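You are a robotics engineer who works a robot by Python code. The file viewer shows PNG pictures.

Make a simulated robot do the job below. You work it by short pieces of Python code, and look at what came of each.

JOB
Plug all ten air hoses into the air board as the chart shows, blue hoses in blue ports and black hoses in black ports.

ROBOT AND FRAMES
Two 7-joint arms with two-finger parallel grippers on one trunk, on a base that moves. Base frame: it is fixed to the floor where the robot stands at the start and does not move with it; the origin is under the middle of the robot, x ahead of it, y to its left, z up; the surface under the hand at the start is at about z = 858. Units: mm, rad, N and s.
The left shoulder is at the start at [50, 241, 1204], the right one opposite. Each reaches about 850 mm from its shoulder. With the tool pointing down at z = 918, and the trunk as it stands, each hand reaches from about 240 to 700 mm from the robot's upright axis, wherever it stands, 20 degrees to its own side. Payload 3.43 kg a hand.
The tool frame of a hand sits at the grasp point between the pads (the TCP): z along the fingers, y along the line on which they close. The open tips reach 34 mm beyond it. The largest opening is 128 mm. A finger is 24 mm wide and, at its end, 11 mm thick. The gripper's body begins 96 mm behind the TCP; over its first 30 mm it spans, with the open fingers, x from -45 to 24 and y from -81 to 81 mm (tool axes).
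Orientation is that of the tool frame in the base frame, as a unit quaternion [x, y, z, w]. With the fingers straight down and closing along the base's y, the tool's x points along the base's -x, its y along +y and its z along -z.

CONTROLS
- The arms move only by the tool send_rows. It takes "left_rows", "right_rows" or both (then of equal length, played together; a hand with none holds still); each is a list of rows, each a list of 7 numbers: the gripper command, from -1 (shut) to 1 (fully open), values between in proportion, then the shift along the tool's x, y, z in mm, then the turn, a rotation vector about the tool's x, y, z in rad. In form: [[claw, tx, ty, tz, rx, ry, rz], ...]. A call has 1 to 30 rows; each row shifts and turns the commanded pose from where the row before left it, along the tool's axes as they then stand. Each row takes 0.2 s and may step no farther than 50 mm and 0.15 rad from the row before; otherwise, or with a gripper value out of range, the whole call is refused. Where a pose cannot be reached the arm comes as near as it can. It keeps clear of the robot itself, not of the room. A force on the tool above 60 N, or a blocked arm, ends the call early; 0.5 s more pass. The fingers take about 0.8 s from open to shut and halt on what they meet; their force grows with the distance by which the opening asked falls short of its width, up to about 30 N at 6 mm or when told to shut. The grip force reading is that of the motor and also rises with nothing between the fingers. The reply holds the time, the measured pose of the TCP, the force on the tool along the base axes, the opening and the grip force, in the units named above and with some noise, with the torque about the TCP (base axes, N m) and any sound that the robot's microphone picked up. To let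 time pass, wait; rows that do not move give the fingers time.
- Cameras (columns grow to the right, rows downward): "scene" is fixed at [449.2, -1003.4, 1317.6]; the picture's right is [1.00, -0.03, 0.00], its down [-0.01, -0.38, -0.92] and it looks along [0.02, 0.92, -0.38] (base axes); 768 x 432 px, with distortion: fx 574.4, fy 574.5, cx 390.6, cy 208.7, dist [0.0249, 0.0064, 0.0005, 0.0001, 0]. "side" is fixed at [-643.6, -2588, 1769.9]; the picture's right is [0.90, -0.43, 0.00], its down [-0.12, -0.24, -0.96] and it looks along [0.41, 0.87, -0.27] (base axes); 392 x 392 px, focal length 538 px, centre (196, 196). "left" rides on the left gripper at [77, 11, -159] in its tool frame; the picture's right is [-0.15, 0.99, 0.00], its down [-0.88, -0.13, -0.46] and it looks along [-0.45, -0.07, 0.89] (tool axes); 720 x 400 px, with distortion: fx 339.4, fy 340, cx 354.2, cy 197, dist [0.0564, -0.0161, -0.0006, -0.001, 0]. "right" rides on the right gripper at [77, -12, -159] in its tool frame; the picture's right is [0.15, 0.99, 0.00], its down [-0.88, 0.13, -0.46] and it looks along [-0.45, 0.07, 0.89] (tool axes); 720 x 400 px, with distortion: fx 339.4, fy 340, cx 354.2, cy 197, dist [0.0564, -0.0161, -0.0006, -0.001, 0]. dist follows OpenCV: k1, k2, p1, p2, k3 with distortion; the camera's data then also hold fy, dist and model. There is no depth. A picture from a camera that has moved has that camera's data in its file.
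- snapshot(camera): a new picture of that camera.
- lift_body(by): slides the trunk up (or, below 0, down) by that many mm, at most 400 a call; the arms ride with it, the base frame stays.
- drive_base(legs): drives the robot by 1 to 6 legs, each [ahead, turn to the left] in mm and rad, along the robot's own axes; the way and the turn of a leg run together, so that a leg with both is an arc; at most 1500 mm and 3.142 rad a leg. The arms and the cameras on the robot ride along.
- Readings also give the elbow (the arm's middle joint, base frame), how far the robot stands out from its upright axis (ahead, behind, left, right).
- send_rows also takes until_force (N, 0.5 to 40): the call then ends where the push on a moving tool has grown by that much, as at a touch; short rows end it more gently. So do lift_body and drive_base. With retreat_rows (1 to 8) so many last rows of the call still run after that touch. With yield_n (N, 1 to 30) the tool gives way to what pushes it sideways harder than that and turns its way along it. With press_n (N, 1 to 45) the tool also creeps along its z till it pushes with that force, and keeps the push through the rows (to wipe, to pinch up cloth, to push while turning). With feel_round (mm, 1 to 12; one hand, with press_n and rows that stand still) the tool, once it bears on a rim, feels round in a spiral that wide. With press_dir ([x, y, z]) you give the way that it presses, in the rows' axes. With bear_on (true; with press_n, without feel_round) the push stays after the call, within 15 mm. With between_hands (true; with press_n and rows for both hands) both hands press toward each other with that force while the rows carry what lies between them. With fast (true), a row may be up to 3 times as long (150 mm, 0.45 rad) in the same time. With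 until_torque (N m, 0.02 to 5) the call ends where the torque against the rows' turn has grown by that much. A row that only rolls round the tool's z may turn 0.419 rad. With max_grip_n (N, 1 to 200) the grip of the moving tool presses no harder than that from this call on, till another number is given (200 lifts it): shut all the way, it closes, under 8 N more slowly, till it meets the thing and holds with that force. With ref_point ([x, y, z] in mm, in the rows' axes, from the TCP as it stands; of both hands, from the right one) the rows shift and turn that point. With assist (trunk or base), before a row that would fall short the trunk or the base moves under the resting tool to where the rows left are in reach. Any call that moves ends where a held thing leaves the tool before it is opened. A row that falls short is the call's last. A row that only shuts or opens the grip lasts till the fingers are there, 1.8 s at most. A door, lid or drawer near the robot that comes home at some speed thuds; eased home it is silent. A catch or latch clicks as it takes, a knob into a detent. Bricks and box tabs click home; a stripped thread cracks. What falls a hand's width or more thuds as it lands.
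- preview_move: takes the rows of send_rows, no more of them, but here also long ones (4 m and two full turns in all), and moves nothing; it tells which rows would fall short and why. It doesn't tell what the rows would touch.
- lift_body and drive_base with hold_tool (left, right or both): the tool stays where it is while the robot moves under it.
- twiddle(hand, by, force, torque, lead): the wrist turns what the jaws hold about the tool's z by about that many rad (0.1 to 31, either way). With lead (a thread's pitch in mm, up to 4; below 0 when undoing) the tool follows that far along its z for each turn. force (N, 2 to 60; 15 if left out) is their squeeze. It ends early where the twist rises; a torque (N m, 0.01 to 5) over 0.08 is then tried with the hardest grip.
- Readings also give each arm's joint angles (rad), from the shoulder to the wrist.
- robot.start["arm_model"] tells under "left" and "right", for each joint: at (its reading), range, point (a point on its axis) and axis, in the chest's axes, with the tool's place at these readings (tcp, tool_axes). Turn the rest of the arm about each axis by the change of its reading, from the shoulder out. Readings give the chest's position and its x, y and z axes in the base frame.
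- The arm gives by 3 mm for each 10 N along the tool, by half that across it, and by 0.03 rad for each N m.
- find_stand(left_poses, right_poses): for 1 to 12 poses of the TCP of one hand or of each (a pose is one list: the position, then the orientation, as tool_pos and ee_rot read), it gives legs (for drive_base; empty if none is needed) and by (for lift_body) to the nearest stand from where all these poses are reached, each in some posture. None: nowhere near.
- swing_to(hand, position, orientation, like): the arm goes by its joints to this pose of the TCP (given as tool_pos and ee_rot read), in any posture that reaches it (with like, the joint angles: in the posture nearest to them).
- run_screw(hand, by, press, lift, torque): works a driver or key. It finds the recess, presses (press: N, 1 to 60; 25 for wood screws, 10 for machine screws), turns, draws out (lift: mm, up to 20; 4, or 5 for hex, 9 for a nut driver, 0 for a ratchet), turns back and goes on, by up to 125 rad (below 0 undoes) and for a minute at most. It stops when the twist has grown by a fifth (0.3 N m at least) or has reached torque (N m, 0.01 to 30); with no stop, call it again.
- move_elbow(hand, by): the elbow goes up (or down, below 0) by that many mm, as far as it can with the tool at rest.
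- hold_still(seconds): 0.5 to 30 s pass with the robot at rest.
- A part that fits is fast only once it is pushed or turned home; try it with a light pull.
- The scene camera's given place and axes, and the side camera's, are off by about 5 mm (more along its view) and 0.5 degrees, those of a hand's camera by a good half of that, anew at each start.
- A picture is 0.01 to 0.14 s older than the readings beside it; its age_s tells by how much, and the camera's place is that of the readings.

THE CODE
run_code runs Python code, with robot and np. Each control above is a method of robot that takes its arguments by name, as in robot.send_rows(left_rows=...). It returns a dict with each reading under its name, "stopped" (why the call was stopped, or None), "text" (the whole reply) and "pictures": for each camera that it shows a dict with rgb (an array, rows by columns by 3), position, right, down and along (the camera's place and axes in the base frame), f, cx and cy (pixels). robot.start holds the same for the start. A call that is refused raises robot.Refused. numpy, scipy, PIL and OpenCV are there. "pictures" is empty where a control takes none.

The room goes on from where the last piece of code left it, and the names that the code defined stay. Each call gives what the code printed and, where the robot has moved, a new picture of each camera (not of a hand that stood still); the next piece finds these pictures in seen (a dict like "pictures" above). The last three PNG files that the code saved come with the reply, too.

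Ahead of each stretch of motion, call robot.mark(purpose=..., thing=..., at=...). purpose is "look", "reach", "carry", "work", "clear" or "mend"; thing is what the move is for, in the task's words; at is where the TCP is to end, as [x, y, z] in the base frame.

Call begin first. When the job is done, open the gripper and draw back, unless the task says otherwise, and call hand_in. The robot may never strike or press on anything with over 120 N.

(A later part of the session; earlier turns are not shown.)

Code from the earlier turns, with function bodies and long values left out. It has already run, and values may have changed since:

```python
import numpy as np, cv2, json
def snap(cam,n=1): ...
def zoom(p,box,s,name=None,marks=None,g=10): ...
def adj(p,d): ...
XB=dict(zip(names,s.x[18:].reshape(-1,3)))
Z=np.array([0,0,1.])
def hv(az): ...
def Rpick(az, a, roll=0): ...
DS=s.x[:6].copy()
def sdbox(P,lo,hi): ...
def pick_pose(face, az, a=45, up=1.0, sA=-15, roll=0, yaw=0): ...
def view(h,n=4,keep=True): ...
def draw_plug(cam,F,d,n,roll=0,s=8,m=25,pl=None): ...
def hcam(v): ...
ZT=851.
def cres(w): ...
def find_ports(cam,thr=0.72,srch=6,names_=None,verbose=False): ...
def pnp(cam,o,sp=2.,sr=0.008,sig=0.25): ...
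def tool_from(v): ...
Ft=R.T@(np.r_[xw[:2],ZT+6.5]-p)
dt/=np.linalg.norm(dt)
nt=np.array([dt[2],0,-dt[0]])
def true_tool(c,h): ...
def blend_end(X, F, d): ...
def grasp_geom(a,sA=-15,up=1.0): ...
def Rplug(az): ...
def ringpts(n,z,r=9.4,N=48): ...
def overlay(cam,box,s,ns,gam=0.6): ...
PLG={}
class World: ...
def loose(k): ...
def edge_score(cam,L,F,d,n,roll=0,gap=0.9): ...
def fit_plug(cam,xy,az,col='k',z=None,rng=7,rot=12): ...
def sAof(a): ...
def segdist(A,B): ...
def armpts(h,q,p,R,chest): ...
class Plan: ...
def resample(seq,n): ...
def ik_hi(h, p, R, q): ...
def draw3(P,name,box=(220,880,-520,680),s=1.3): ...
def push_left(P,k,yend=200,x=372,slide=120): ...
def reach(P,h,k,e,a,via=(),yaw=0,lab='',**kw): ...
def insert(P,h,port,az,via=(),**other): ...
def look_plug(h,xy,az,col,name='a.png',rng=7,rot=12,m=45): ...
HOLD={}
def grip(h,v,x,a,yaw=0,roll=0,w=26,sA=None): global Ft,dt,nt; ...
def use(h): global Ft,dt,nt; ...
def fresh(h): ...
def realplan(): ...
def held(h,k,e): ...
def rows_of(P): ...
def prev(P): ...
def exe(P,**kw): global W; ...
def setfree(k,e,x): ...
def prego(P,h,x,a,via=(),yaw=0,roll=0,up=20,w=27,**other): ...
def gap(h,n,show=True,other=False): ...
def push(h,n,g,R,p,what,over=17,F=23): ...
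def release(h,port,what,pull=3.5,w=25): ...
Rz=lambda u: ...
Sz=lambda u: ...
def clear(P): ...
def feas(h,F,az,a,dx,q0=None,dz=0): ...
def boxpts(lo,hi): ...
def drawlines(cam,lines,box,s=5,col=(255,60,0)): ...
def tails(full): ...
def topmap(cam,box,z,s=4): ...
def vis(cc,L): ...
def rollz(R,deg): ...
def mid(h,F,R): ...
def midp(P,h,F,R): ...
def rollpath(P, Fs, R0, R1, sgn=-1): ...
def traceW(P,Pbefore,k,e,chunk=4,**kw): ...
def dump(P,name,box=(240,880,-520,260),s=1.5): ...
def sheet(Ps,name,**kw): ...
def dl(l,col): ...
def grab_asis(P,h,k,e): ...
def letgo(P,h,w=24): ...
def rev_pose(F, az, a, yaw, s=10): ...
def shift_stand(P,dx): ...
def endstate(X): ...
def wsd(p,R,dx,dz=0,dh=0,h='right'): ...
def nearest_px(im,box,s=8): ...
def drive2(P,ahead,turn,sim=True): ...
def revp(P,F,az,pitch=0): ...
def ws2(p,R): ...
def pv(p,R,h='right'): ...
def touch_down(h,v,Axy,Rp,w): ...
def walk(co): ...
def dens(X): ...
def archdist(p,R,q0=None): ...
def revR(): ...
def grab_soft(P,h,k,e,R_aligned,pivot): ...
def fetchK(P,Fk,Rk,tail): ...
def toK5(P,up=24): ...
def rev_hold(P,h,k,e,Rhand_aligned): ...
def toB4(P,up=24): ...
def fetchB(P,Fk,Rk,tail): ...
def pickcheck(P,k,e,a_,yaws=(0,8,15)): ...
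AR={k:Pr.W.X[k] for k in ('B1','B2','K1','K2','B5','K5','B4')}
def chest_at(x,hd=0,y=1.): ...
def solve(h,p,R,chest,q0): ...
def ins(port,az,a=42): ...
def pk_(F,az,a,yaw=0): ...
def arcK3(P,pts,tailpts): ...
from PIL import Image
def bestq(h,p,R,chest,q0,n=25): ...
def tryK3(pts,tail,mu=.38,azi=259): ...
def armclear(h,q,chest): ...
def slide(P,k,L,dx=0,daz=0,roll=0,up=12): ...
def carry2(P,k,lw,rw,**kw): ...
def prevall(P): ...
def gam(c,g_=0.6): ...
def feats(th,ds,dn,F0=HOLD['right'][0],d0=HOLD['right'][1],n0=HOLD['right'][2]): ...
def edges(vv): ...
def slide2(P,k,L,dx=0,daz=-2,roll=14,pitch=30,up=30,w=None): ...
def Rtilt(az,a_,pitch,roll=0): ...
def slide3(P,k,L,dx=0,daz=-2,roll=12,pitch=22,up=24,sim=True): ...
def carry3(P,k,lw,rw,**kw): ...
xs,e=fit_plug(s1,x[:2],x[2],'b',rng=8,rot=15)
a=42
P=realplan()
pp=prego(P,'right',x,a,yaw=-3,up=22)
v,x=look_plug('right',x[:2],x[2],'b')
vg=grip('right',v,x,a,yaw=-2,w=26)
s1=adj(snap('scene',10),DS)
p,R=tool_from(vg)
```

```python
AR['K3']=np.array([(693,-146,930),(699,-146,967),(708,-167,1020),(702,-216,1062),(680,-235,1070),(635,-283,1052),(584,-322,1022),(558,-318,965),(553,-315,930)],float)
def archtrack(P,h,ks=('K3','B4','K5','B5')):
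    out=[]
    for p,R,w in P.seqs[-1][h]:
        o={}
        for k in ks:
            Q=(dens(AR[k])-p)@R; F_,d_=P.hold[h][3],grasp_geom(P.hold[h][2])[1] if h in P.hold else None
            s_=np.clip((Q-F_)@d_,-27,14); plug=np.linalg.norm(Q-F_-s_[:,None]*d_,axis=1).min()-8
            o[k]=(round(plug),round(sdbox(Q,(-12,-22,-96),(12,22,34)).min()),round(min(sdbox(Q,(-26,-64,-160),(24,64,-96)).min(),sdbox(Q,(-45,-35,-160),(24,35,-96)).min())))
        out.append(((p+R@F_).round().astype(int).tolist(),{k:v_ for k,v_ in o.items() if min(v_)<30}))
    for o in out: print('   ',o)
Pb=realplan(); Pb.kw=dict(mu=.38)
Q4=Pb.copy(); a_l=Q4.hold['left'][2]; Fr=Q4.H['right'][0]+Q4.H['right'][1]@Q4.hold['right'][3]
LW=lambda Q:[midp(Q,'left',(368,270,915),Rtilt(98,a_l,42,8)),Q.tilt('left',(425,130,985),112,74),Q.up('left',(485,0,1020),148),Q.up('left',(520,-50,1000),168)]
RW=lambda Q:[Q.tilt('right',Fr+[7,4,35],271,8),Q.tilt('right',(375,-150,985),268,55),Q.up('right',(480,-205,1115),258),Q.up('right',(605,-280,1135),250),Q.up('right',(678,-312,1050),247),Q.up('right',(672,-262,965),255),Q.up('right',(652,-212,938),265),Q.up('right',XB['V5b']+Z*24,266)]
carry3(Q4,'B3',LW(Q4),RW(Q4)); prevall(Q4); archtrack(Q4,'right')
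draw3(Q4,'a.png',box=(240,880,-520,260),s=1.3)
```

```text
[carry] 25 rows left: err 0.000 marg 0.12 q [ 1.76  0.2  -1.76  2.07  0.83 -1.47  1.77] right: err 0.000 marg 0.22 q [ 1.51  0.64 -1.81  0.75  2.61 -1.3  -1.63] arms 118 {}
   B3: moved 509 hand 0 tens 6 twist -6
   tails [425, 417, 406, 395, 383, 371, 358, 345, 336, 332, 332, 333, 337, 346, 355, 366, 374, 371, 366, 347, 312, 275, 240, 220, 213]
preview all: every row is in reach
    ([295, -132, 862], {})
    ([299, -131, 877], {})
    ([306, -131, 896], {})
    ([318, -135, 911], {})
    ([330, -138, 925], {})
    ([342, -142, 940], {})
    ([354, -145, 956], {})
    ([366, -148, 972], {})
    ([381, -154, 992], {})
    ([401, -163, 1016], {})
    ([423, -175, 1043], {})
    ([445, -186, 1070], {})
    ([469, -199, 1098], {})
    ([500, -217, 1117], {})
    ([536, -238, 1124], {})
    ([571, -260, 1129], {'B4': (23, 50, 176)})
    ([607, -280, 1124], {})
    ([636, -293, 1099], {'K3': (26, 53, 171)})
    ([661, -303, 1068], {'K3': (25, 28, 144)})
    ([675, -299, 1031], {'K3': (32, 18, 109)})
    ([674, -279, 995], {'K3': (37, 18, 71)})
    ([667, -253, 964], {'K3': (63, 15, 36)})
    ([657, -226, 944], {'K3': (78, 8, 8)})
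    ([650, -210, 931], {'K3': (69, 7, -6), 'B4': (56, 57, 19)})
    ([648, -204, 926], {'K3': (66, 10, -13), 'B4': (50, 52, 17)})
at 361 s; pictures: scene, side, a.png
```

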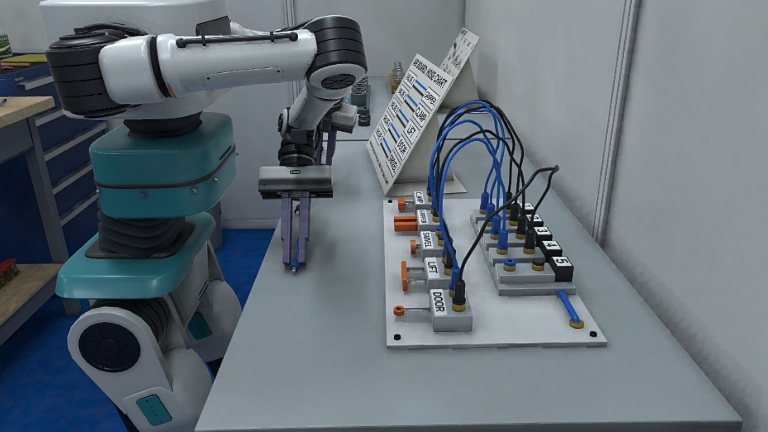

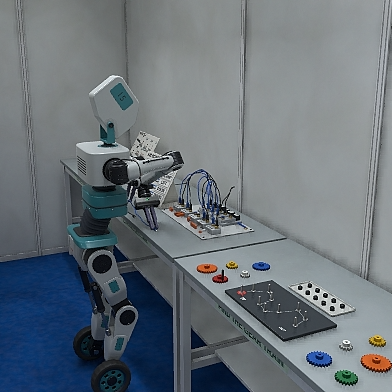

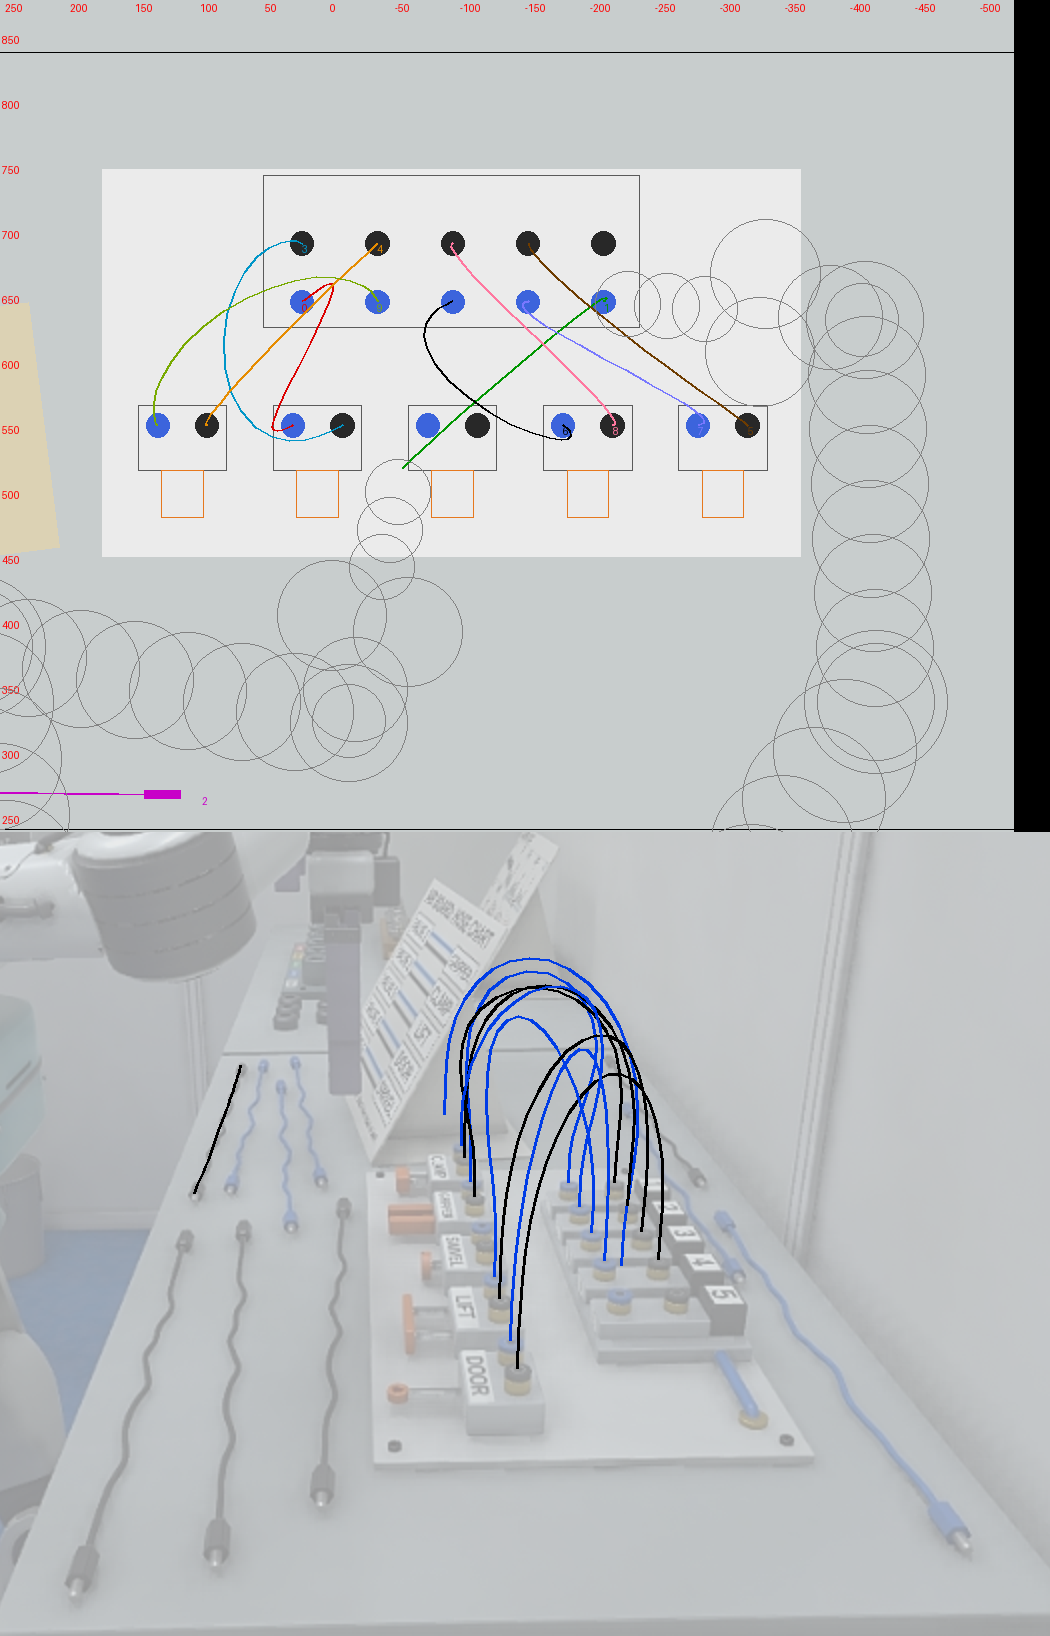

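```python
robot.mark(purpose='carry',thing='blue hose to VALVE 5 blue port and SWIVEL',at=Q4.H['right'][0].tolist())
r=exe(Q4)
v,c,p,R,g=gap('right','V5b',other=True)
```

```text
preview: every row is in reach
  >> ['stops so far: 1']
right t 366.9 pos [ 647.9 -228.8  960.4] F [-0.2, 0.2, -0.3] T [-0.03, 0.0, -0.01] open 14.3 grip 29.5 q [1.421, 0.63, -1.571, 0.719, 2.412, -1.354, -1.578] stopped None
   off target [ 1.94  1.72 -0.7 ] [ 0.43 -0.01  0.19]
left t 366.9 pos [ 494.7  -45.1 1033.4] F [0.0, 0.0, 0.0] T [-0.01, 0.02, 0.0] open 14.8 grip 29.8 q [1.241, 0.185, -1.333, 2.07, 0.494, -1.794, 1.368] stopped None
   off target [ 0.36 -0.55 -0.24] [-0.17 -0.17  0.14]
chest [29.5, -4.3, 1201.4]
face-port [ 1.77  1.41 23.6 ] axis [-0.    0.01 -1.  ] ports ['GRb', 'V5b', 'V5k'] (array([-1.17,  0.32, -0.54]), np.float64(3.55))
at 367 s; pictures: scene, right, left, side, a.png
```

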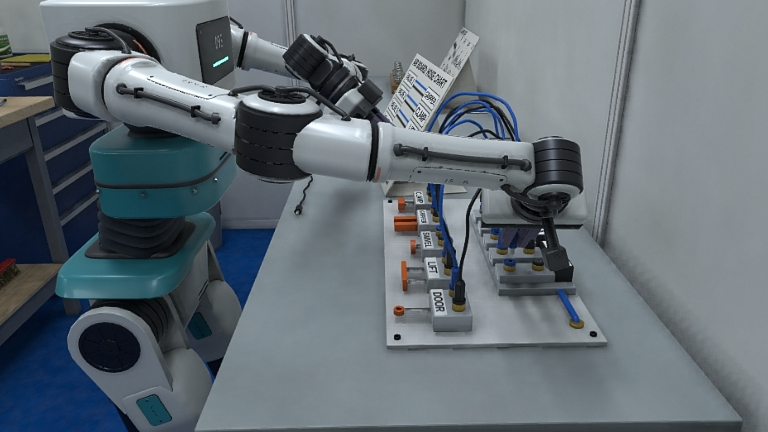

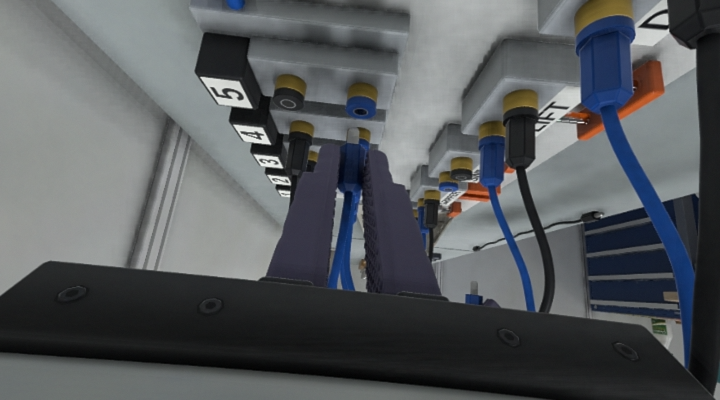

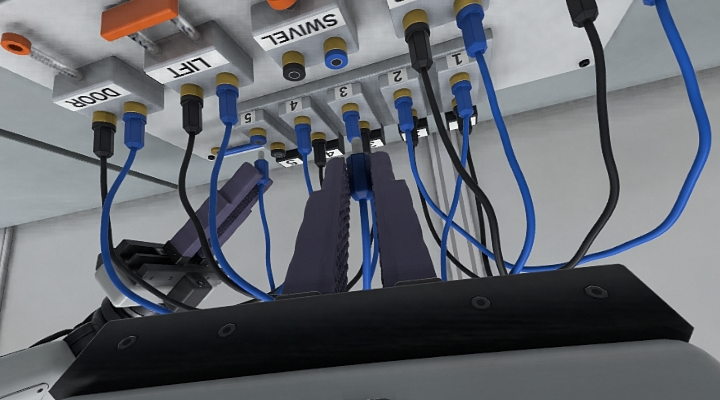

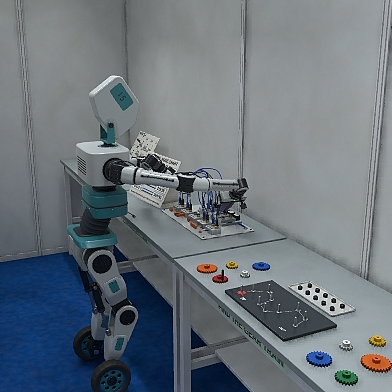

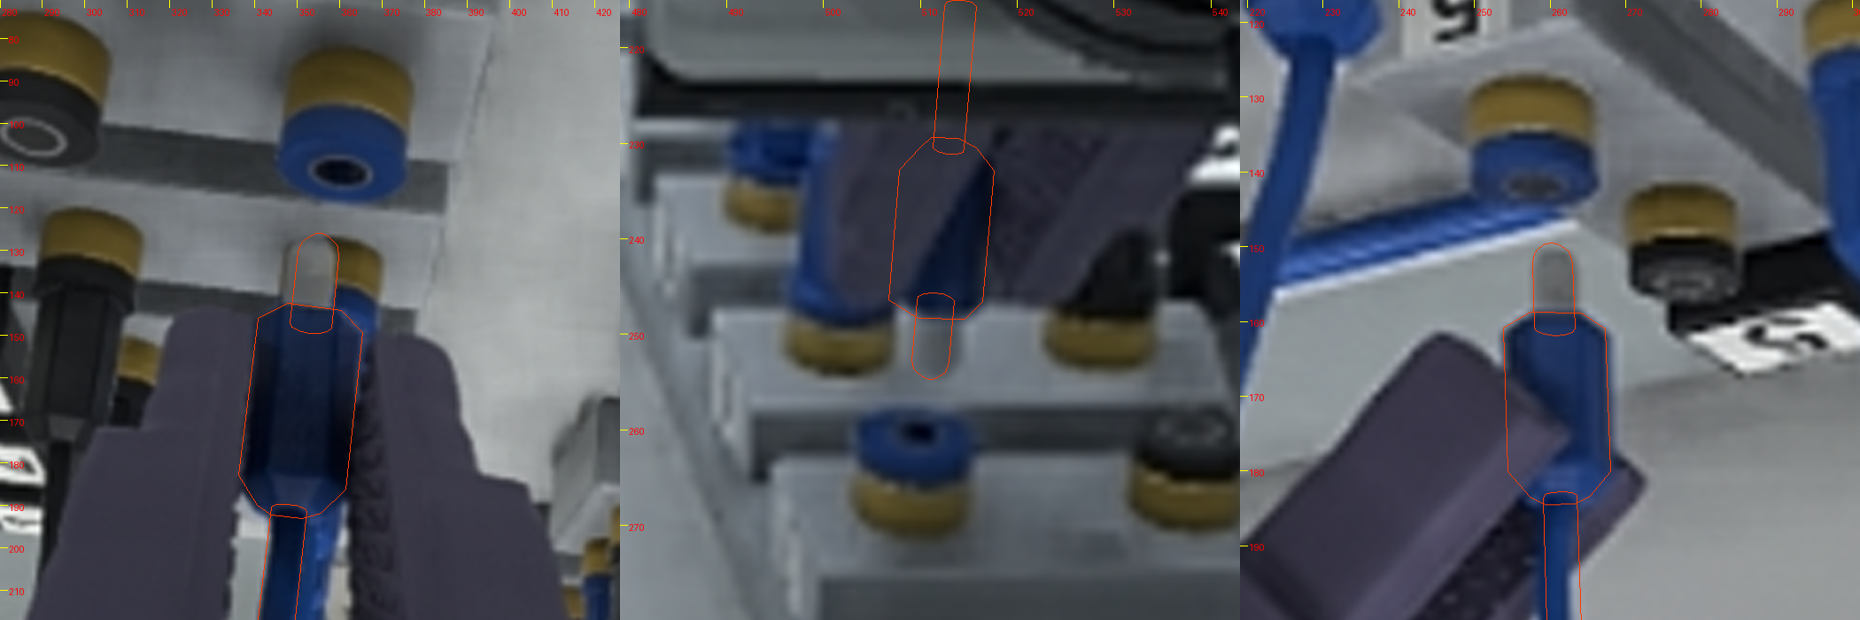

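```python
def gap2(h,n,ports,v):
    use(h); cl=hcam(v); o=find_ports(cl,srch=6,thr=0.75,names_=ports); c,d_,e=pnp(cl,o); o=find_ports(c,srch=2.5,thr=0.75,names_=ports); c,d_,e=pnp(cl,o,sp=1.0,sr=0.003,sig=0.15)
    p,R=true_tool(c,h); F=p+R@Ft; print('face-port',F-XB[n],'axis',R@dt,list(o),d_[:3],e); return c,p,R,F-XB[n]
c,p,R,g=gap2('right','V5b',['V5b','V5k','SWb','SWk'],v)
g=g+[0.6,0,0]
ok=push('right','V5b',g,R,p,'blue hose into VALVE 5 blue port')
print(ok)
v,c,p,R,g=gap('right','V5b',other=True)
if ok: release('right','V5b','blue hose in VALVE 5 blue port',pull=4,w=24)
```

```text
face-port [ 1.73  1.12 23.77] axis [-0.  0. -1.] ['V5b', 'V5k', 'SWk'] [-1.42  0.48 -0.85] {'V5b': np.float64(0.07), 'V5k': np.float64(0.02), 'SWk': np.float64(0.06)}
  >> ['heard: snap', 'stops so far: 1', "stopped in row 12 (right hand): the force on the tool changed by as much as was asked; the commanded pose now lies on the row's line, as far along as the tool got"]
right t 370.0 pos [ 645.6 -230.2  937. ] F [-2.8, 2.1, 3.4] T [0.1, 0.08, 0.08] open 14.3 grip 29.7 q [1.356, 0.595, -1.525, 0.637, 2.405, -1.375, -1.646] stopped stopped in row 12 (right hand): the force on the tool changed by as much as was asked; the commanded pose now lies on the row's line, as far along as the tool got
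True
face-port [-0.01  0.36 -0.82] axis [-0.    0.03 -1.  ] ports ['SWk', 'V5k'] (array([-0.75,  0.34, -0.49]), np.float64(0.02))
  >> ['stops so far: 1']
right t 370.5 pos [ 646.4 -229.   935.5] F [1.0, 2.1, -4.8] T [0.03, -0.05, 0.01] open 14.3 grip 30.3 q [1.365, 0.618, -1.532, 0.691, 2.386, -1.347, -1.611] stopped None
   pull -4.8 rose 0.8
  >> ['stops so far: 1']
right t 371.7 pos [ 646.3 -229.1  935.5] F [0.1, -0.8, 0.5] T [-0.01, 0.02, 0.02] open 24.6 grip 0.0 q [1.361, 0.614, -1.527, 0.686, 2.386, -1.347, -1.613] stopped None
at 372 s; pictures: scene, right, side, a.png
```

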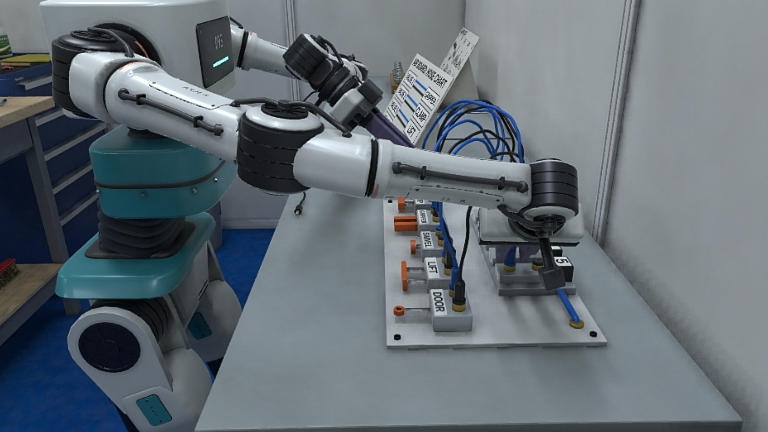

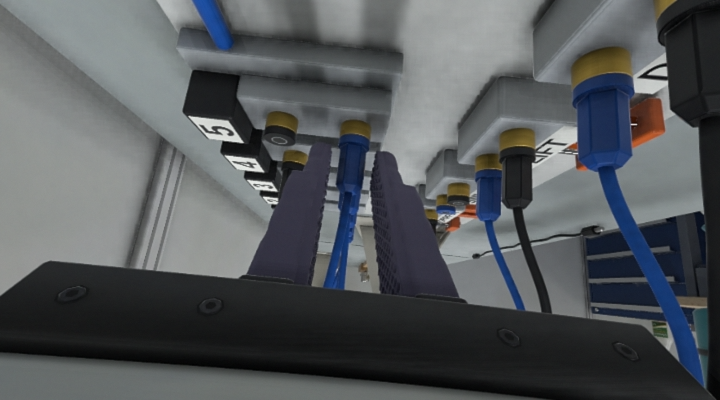

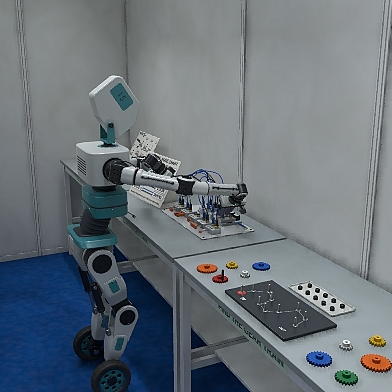

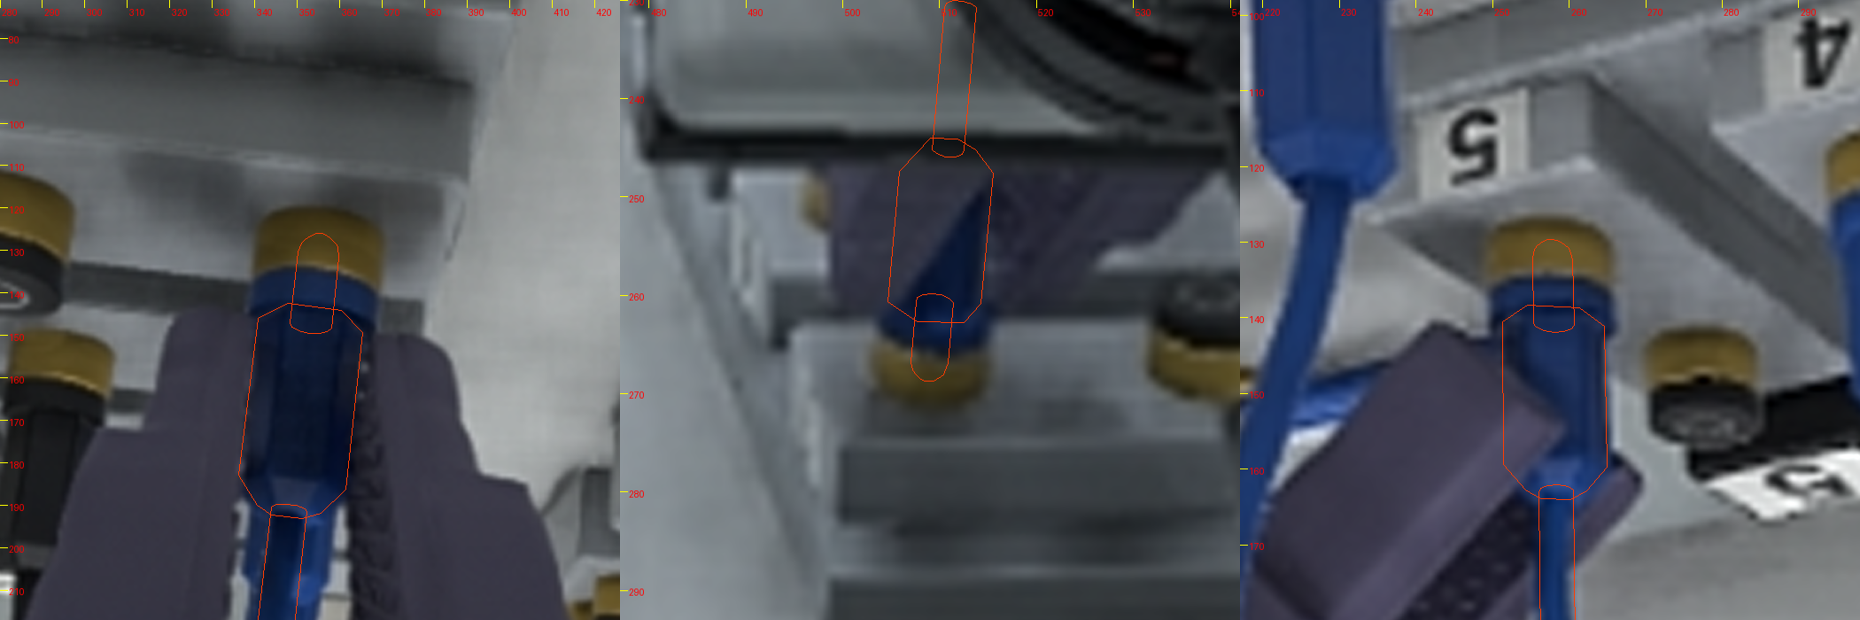

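```python
P=realplan(); P.kw=dict(mu=.38)
P.go('to SWb',blend=40,left=[P.up('left',(543,-64,965),168),P.up('left',XB['SWb']+Z*24,168)],right=[P.back('right',62,4),(np.array([622,-365,1000.]),Rpick(260,-25),27),(np.array([520,-405,1000.]),Rpick(260,-5),27)])
def archtrack2(P,h,ks=('K3','B4')):
    for p,R,w in P.seqs[-1][h]:
        o={}
        for k in ks:
            Q=(dens(AR[k])-p)@R
            o[k]=(round(sdbox(Q,(-12,-28,-96),(12,28,34)).min()),round(min(sdbox(Q,(-26,-64,-160),(24,64,-96)).min(),sdbox(Q,(-45,-35,-160),(24,35,-96)).min())))
        print('   ',p.round(),o)
archtrack2(P,'right')
robot.mark(purpose='carry',thing='blue hose to SWIVEL blue port',at=P.H['left'][0].tolist())
prev(P)
```

```text
[to SWb] 10 rows left: err 0.000 marg 0.24 q [ 1.35  0.17 -1.64  1.88  0.5  -1.5   1.55] right: err 0.000 marg 0.39 q [ 1.96  1.09 -2.02  1.5   1.83 -1.45 -1.05] arms 197 {}
   B3: moved 83 hand 0 tens 0 twist -15
   K3: moved 21 hand 0 tens 0 twist -91
   B5: moved 33 hand 0 tens 0 twist -134
   B4: moved 16 hand 0 tens 0 twist -116
    [ 645. -237.  941.] {'K3': (24, -12), 'B4': (57, 21)}
    [ 644. -252.  956.] {'K3': (14, -3), 'B4': (58, 30)}
    [ 641. -280.  978.] {'K3': (14, 32), 'B4': (57, 55)}
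    [ 634. -311.  988.] {'K3': (14, 60), 'B4': (55, 76)}
    [ 628. -339.  994.] {'K3': (21, 78), 'B4': (57, 90)}
    [ 614. -364.  999.] {'K3': (29, 89), 'B4': (66, 99)}
    [ 580. -381. 1000.] {'K3': (38, 94), 'B4': (75, 103)}
    [ 548. -394. 1000.] {'K3': (59, 95), 'B4': (96, 107)}
    [ 527. -402. 1000.] {'K3': (72, 96), 'B4': (109, 110)}
    [ 520. -405. 1000.] {'K3': (77, 97), 'B4': (114, 111)}
preview: every row is in reach
at 372 s; pictures: scene, side
```

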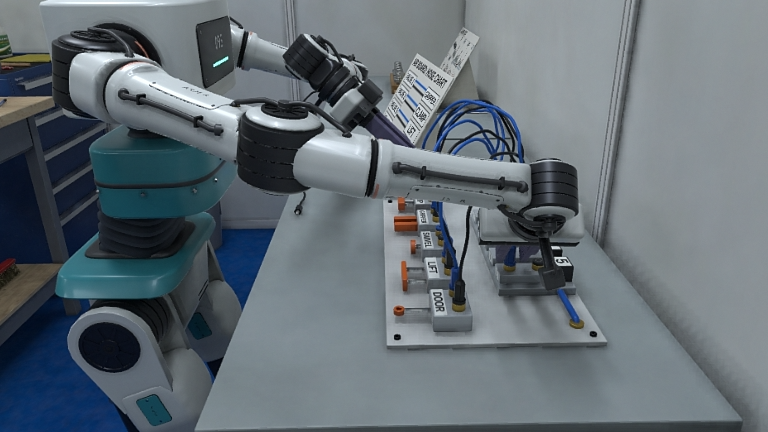

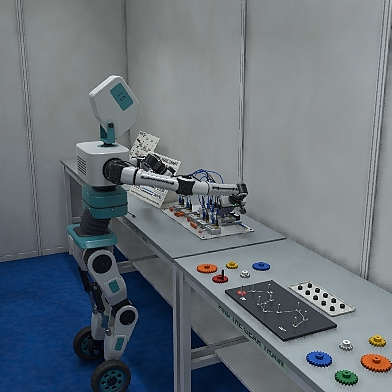

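```python
P=realplan(); P.kw=dict(mu=.38)
P.go('to SWb',blend=40,left=[P.up('left',(543,-64,965),168),P.up('left',XB['SWb']+Z*24,168)],right=[P.back('right',62,4),(np.array([622,-368,1000.]),Rpick(260,-25),27),(np.array([530,-405,1000.]),Rpick(260,-8),27),(np.array([430,-375,990.]),Rpick(262,0),27)])
robot.mark(purpose='carry',thing='blue hose to SWIVEL blue port',at=P.H['left'][0].tolist())
r=exe(P)
v,c,p,R,g=gap('left','SWb')
```

```text
[to SWb] 13 rows left: err 0.000 marg 0.23 q [ 1.41  0.17 -1.7   1.88  0.54 -1.47  1.61] right: err 0.000 marg 0.38 q [ 1.98  1.29 -1.97  1.95  1.67 -1.53 -0.79] arms 198 {}
   B3: moved 83 hand 0 tens 0 twist -15
   K3: moved 21 hand 0 tens 0 twist -91
   B5: moved 34 hand 0 tens 0 twist -134
   B4: moved 16 hand 0 tens 0 twist -116
preview: every row is in reach
  >> ['stops so far: 1']
right t 374.6 pos [ 430.7 -374.8  993.9] F [0.5, 0.6, -0.6] T [-0.01, -0.03, 0.02] open 26.4 grip 0.1 q [1.878, 1.3, -1.831, 1.957, 1.649, -1.569, -0.782] stopped None
   off target [0.7 0.2 3.9] [-0.21 -0.64 -0.19]
left t 374.6 pos [525.6 -61.6 960. ] F [0.1, 0.4, -0.4] T [0.05, 0.01, -0.03] open 14.8 grip 30.2 q [1.148, 0.173, -1.454, 1.888, 0.356, -1.593, 1.367] stopped None
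   off target [-1.45  2.23  0.11] [ 0.28 -0.22 -0.04]
chest [28.9, -2.8, 1201.0]
face-port [ 0.15  2.23 23.24] axis [ 0.    0.01 -1.  ] ports ['SWk'] None
at 375 s; pictures: scene, right, left, side, a.png
```

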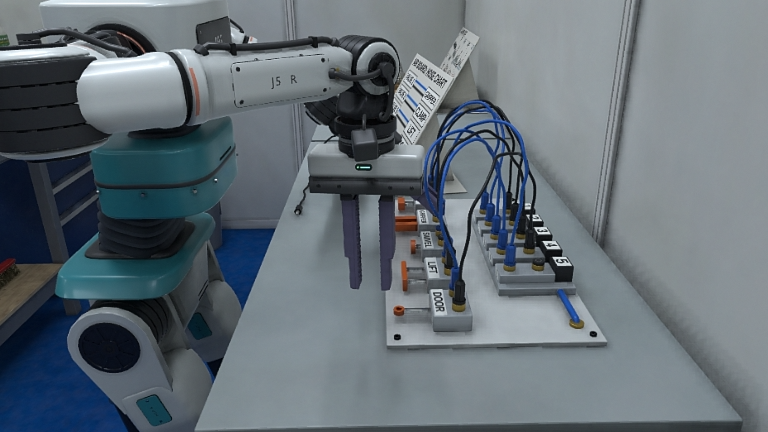

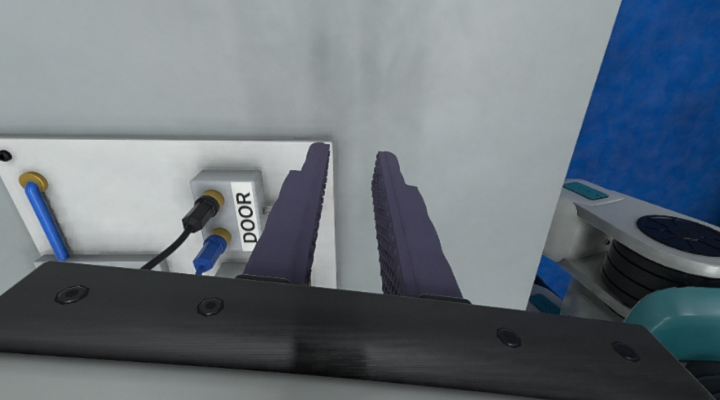

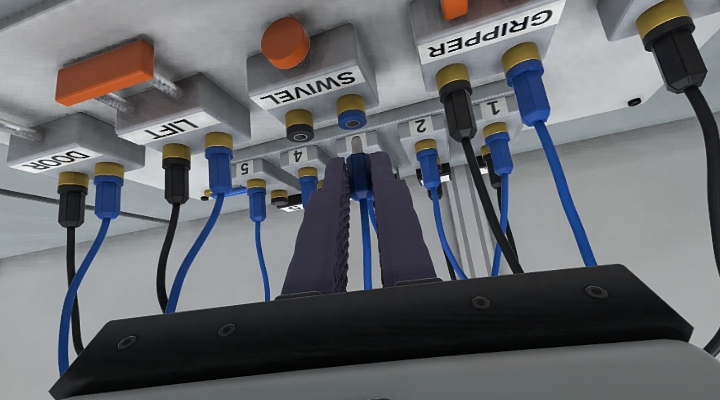

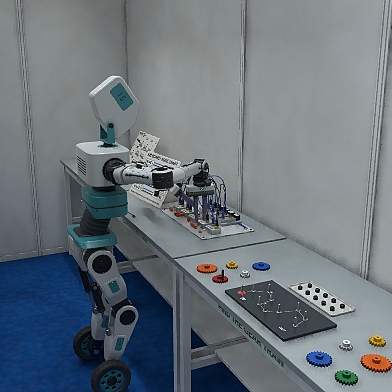

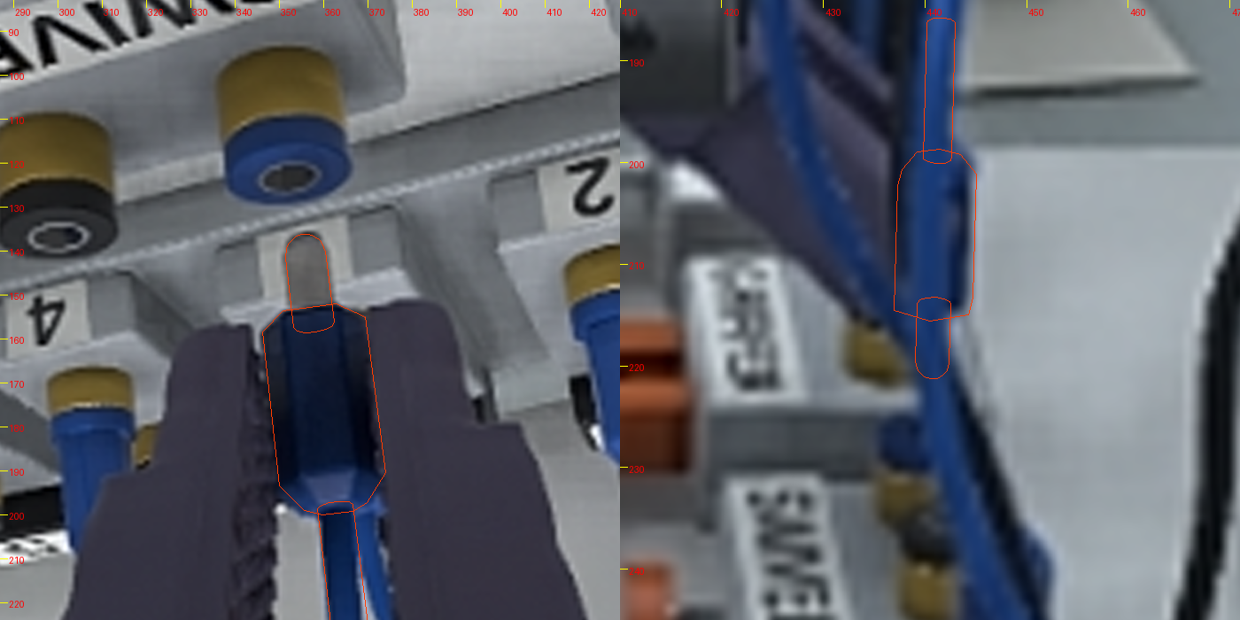

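```python
v=view('left',8); cl=hcam(v); o=find_ports(cl,srch=6,thr=0.55,names_=['SWb','SWk'],verbose=True); print(o)
c,d_,e=pnp(cl,o,sp=1.0,sr=0.003,sig=0.15); p,R=true_tool(c,'left'); use('left'); g=p+R@Ft-XB['SWb']; print(g,R@dt,d_,e)
L=[ringpts(n_,z_,r=r_) for n_ in ('SWb','SWk') for z_,r_ in ((0,9.4),(0,4.3))]+[np.array([p+R@Ft+R@dt*s_ for s_ in (-20,0,14,23.5)])]
drawlines(c,L,(280,90,390,170),s=9).save('a.png')
```

```text
SWb [352.35 123.33] 0.67 [-0.88  1.6 ]
SWk [300.16 136.85] 0.87 [-0.78  1.78]
{'SWb': array([352.35, 123.33]), 'SWk': array([300.16, 136.85])}
[ 0.01  0.92 23.76] [ 0.  0. -1.] [-0.85  0.51  0.07 -0.   -0.    0.  ] {'SWb': np.float64(0.03), 'SWk': np.float64(0.02)}
at 375 s; pictures: a.png
```

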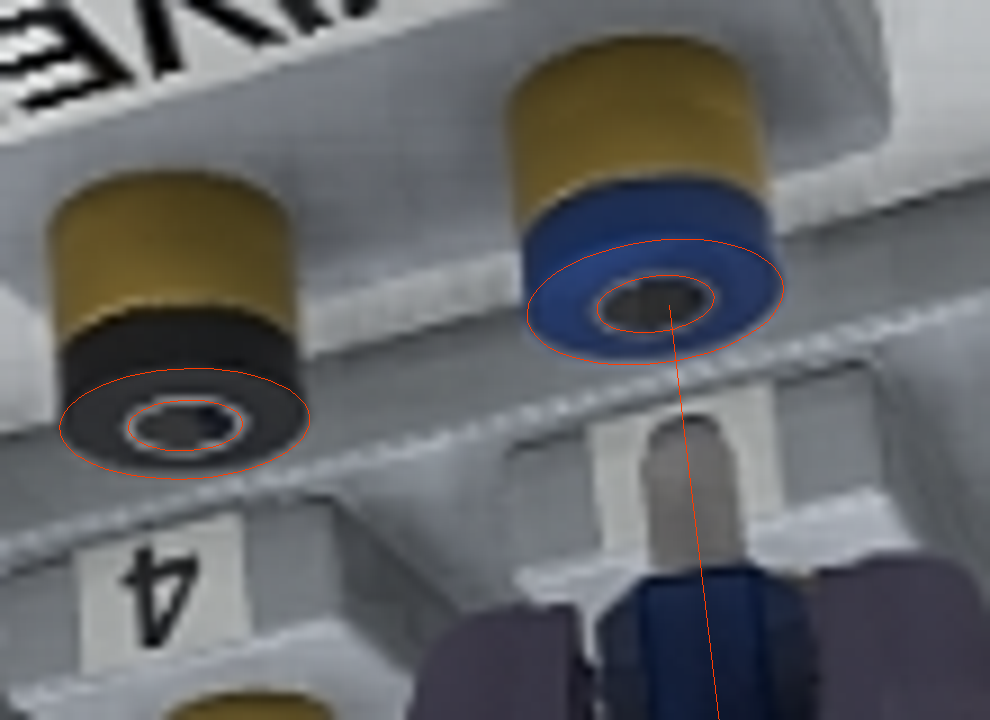

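```python
ok=push('left','SWb',g,R,p,'blue hose into SWIVEL blue port')
print(ok)
v,c,p,R,g=gap('left','SWb')
if ok: release('left','SWb','blue hose in SWIVEL blue port',pull=4,w=24)
```

```text
>> ['heard: snap', 'stops so far: 1', "stopped in row 12 (left hand): the force on the tool changed by as much as was asked; the commanded pose now lies on the row's line, as far along as the tool got"]
left t 377.7 pos [525.8 -62.  933.2] F [-1.8, 1.7, 3.4] T [0.01, 0.0, 0.03] open 14.8 grip 30.3 q [1.091, 0.18, -1.496, 1.869, 0.255, -1.548, 1.395] stopped stopped in row 12 (left hand): the force on the tool changed by as much as was asked; the commanded pose now lies on the row's line, as far along as the tool got
True
face-port [ 0.16  1.29 -1.06] axis [ 0.03 -0.01 -1.  ] ports ['SWk'] None
  >> ['stops so far: 1']
left t 378.1 pos [526.5 -64.1 933.4] F [-2.8, -0.6, -7.3] T [0.03, 0.35, -0.03] open 14.8 grip 30.1 q [1.094, 0.178, -1.485, 1.868, 0.279, -1.552, 1.382] stopped None
   pull -7.3 rose 2.2
  >> ['stops so far: 1']
left t 379.3 pos [525.8 -63.7 935.1] F [-0.7, 0.5, 0.3] T [0.02, 0.0, 0.0] open 24.8 grip 0.1 q [1.093, 0.178, -1.482, 1.868, 0.278, -1.552, 1.381] stopped None
at 379 s; pictures: scene, left, side, a.png
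```

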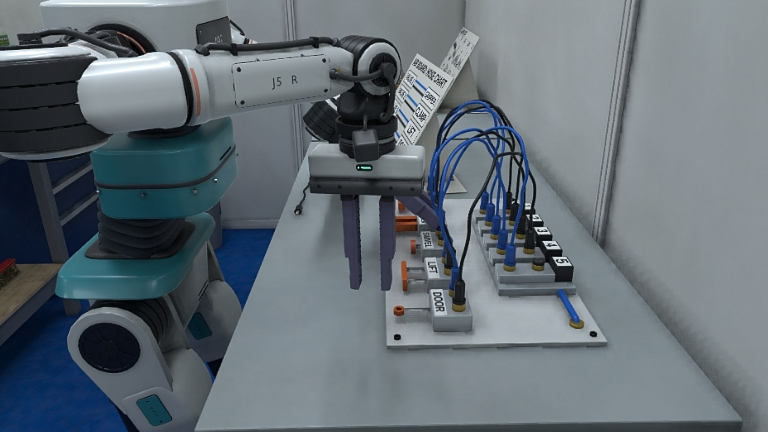

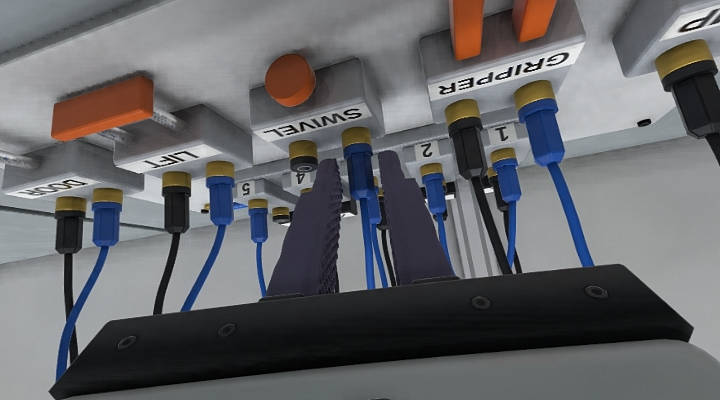

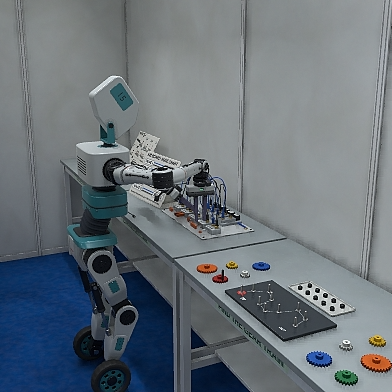

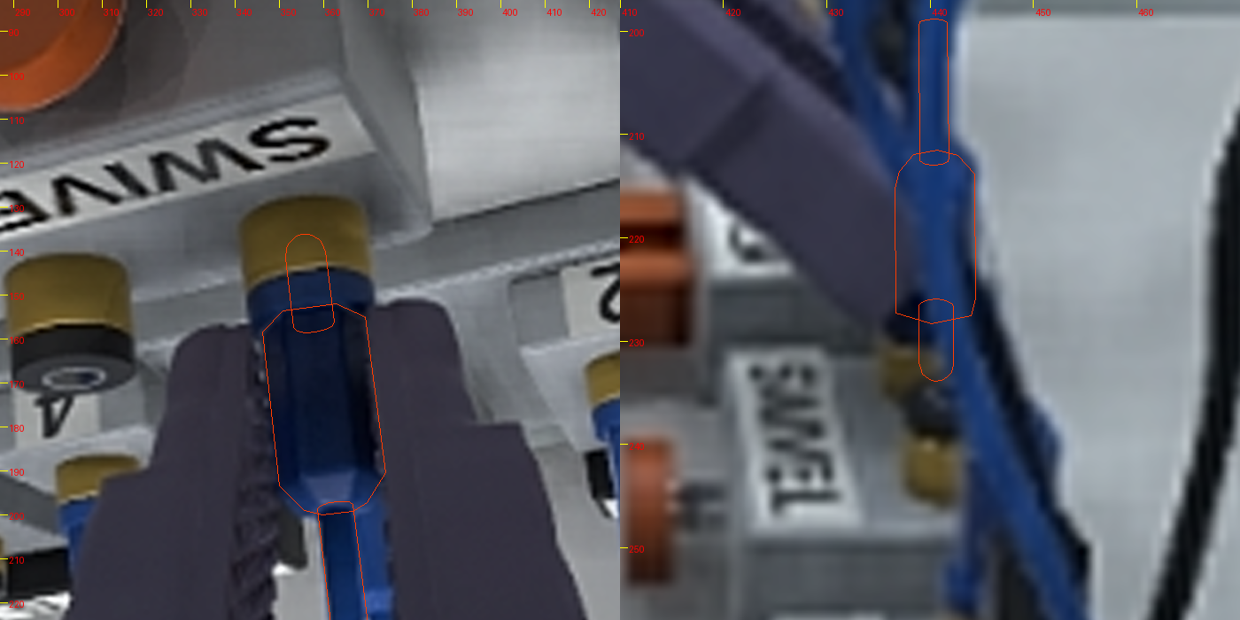

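```python
s1=adj(snap('scene',8),DS); xm,e=fit_plug(s1,PLG['K4-'][:2],PLG['K4-'][2],'k'); print(xm,e)
xl=np.array([274.,607.,88.4]); setfree('K4',0,xl); al=42
Q1=realplan(); Q1.kw=dict(mu=.38)
pl,Rl=pick_pose(xl[:2],xl[2],al,up=0,sA=sAof(al))
LW1=[Q1.back('left',55,22),(np.array([425,60,1000.]),Rpick(135,-28),27),(np.array([365,280,975.]),Rtilt(102,al,38,8),27),(np.array([300,470,940.]),Rtilt(92,al,10,6),27),(pl+Z*24,Rl,27)]
RW1=[(np.array([400,-330,980.]),Rpick(264,8),27),(np.array([345,-230,955.]),Rpick(268,26),27),(np.array([290,-120,930.]),Rpick(270,40),27)]
Q1.go('to K4',left=LW1,right=RW1); prevall(Q1)
reach(Q1,'left','K4',0,al)
QQ=[]
for kw in (dict(daz=-3,roll=18,pitch=18),dict(daz=-7,dx=15,roll=16,pitch=18),dict(daz=-10,dx=25,roll=14,pitch=18),dict(daz=-8,dx=10,roll=18,pitch=20)):
    print(kw); QQ.append(slide3(Q1.copy(),'K4',268,**kw))
ims=[np.array(dump(P,None,box=(200,480,-420,680),s=0.9)) for P in QQ]
Image.fromarray(np.vstack(ims)).save('b.png')
```

```text
[269.54 115.4  -90.14] 0.8179728396378005
[to K4] 24 rows left: err 0.000 marg 0.15 q [ 1.41  1.81 -1.91  2.3   0.63 -1.59 -0.93] right: err 0.000 marg 0.21 q [ 1.71 -0.01 -1.98  2.02  1.81 -1.78  0.41] arms 207 {}
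   B3: moved 20 hand 0 tens 0 twist -15
   B5: moved 23 hand 0 tens 0 twist -134
   B4: moved 17 hand 0 tens 0 twist -116
   K5: moved 22 hand 0 tens 0 twist -105
preview all: every row is in reach
[reach K4+] 3 rows left: err 0.000 marg 0.23 q [ 1.39  1.76 -1.98  2.25  0.6  -1.55 -0.86] arms 207 {}
   
{'daz': -3, 'roll': 18, 'pitch': 18}
[slide] 10 rows left: err 0.000 marg 0.10 q [ 1.61  1.04 -1.94  2.39  1.45 -1.81 -0.42] arms 98 {}
   K4: moved 269 hand 0 tens 0 free- (array([ 272., -139.,  858.]), -86, 2)
{'daz': -7, 'dx': 15, 'roll': 16, 'pitch': 18}
[slide] 10 rows left: err 0.000 marg 0.10 q [ 1.61  1.04 -1.94  2.39  1.4  -1.81 -0.46] arms 96 {}
   K4: moved 269 hand 0 tens 0 free- (array([ 274., -136.,  858.]), -81, 2)
{'daz': -10, 'dx': 25, 'roll': 14, 'pitch': 18}
[slide] 10 rows left: err 0.000 marg 0.08 q [ 1.61  1.04 -1.93  2.4   1.36 -1.81 -0.49] arms 95 {}
   K4: moved 270 hand 0 tens 0 free- (array([ 276., -131.,  858.]), -78, 2)
{'daz': -8, 'dx': 10, 'roll': 18, 'pitch': 20}
[slide] 10 rows left: err 0.000 marg 0.10 q [ 1.61  1.06 -1.92  2.39  1.42 -1.8  -0.53] arms 102 {}
   K4: moved 269 hand 0 tens 0 free- (array([ 281., -133.,  858.]), -79, 2)
at 379 s; pictures: scene, side, b.png
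```

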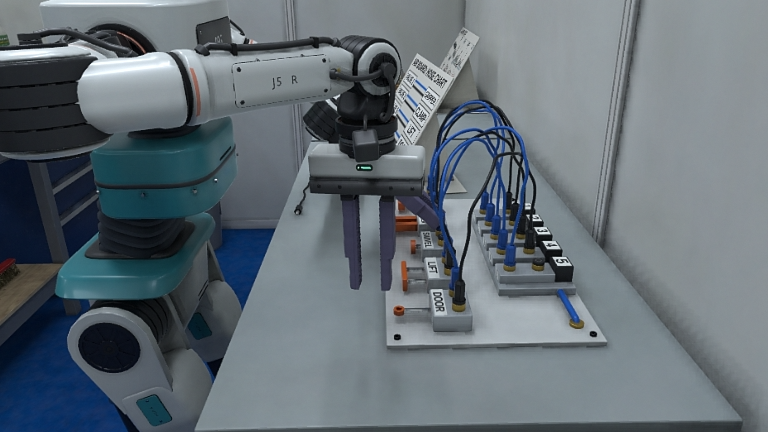

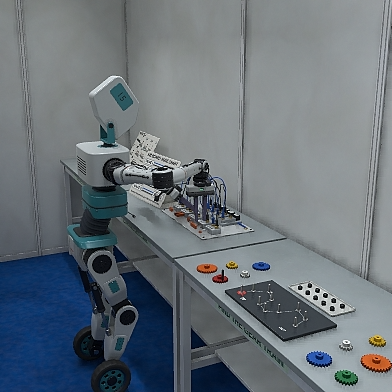

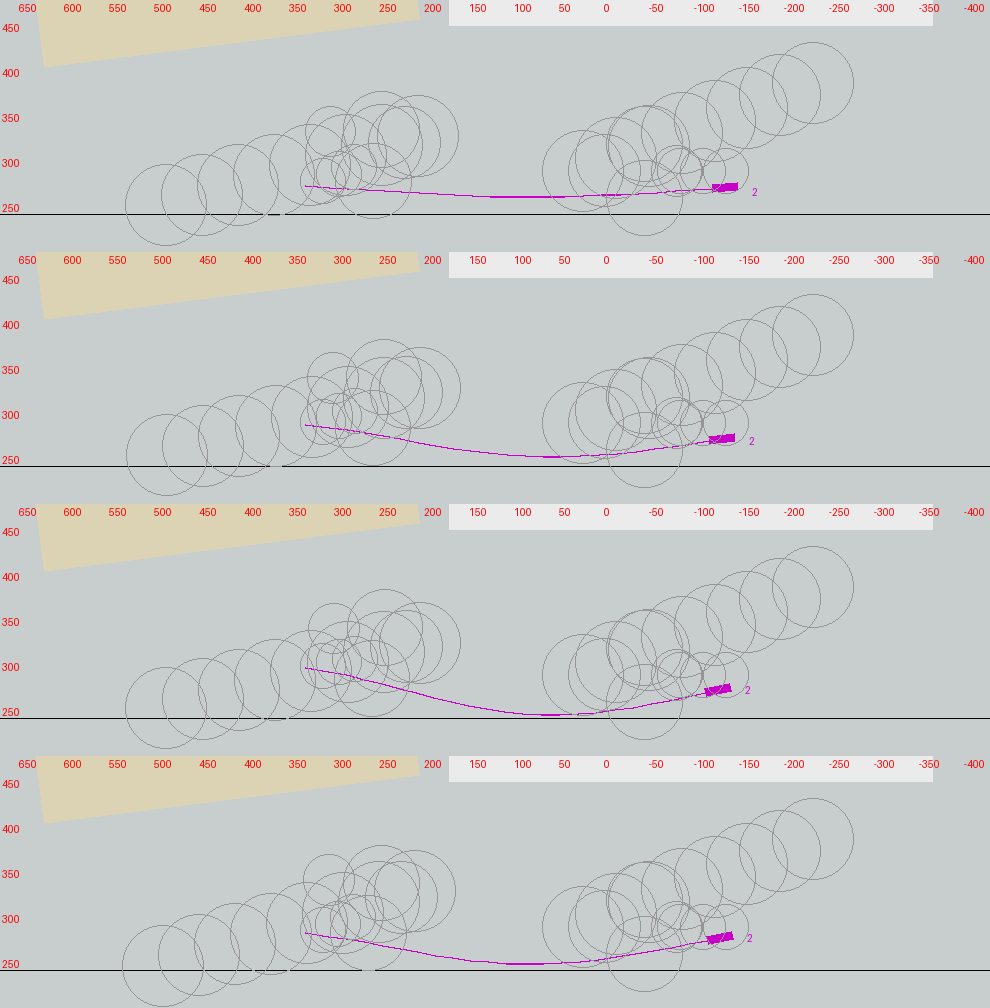

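```python
P=realplan(); P.kw=dict(mu=.38)
LW1=[P.back('left',55,22),(np.array([425,60,1000.]),Rpick(135,-28),27),(np.array([368,280,975.]),Rtilt(102,al,38,10),27),(np.array([303,470,940.]),Rtilt(92,al,10,8),27),(pl+Z*24,Rl,27)]
RW1=[(np.array([400,-330,980.]),Rpick(264,8),27),(np.array([340,-230,955.]),Rpick(267,26),27),(np.array([276,-112,922.]),Rpick(268,41),27)]
P.go('to K4',left=LW1,right=RW1)
robot.mark(purpose='reach',thing='black hose for VALVE 5 and SWIVEL',at=pl.tolist())
r=exe(P)
v,xl=look_plug('left',xl[:2],xl[2],'k')
```

```text
[to K4] 24 rows left: err 0.000 marg 0.15 q [ 1.42  1.81 -1.92  2.3   0.63 -1.59 -0.93] right: err 0.000 marg 0.21 q [ 1.67 -0.06 -1.98  1.99  1.82 -1.79  0.47] arms 197 {}
   B3: moved 20 hand 0 tens 0 twist -15
   B5: moved 23 hand 0 tens 0 twist -134
   B4: moved 17 hand 0 tens 0 twist -116
   K5: moved 22 hand 0 tens 0 twist -105
preview: every row is in reach
  >> ['stops so far: 1']
right t 384.6 pos [ 278.1 -113.4  922.4] F [0.0, 0.5, 0.1] T [0.01, 0.0, 0.03] open 26.4 grip 0.2 q [1.714, -0.082, -2.025, 1.983, 1.843, -1.735, 0.454] stopped None
   off target [ 2.1 -1.4  0.4] [-0.23 -0.22  0.01]
left t 384.6 pos [270.6 576.1 907.2] F [0.3, -0.2, 0.1] T [0.02, 0.0, 0.0] open 26.7 grip 0.0 q [0.995, 1.803, -1.578, 2.297, 0.654, -1.503, -0.838] stopped None
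   off target [-2.49  1.78 -0.29] [-0.35 -0.72  0.11]
chest [29.5, -4.3, 1204.8]
plug [274.75 608.17  89.46] score 0.98
at 385 s; pictures: scene, right, left, side, a.png
```

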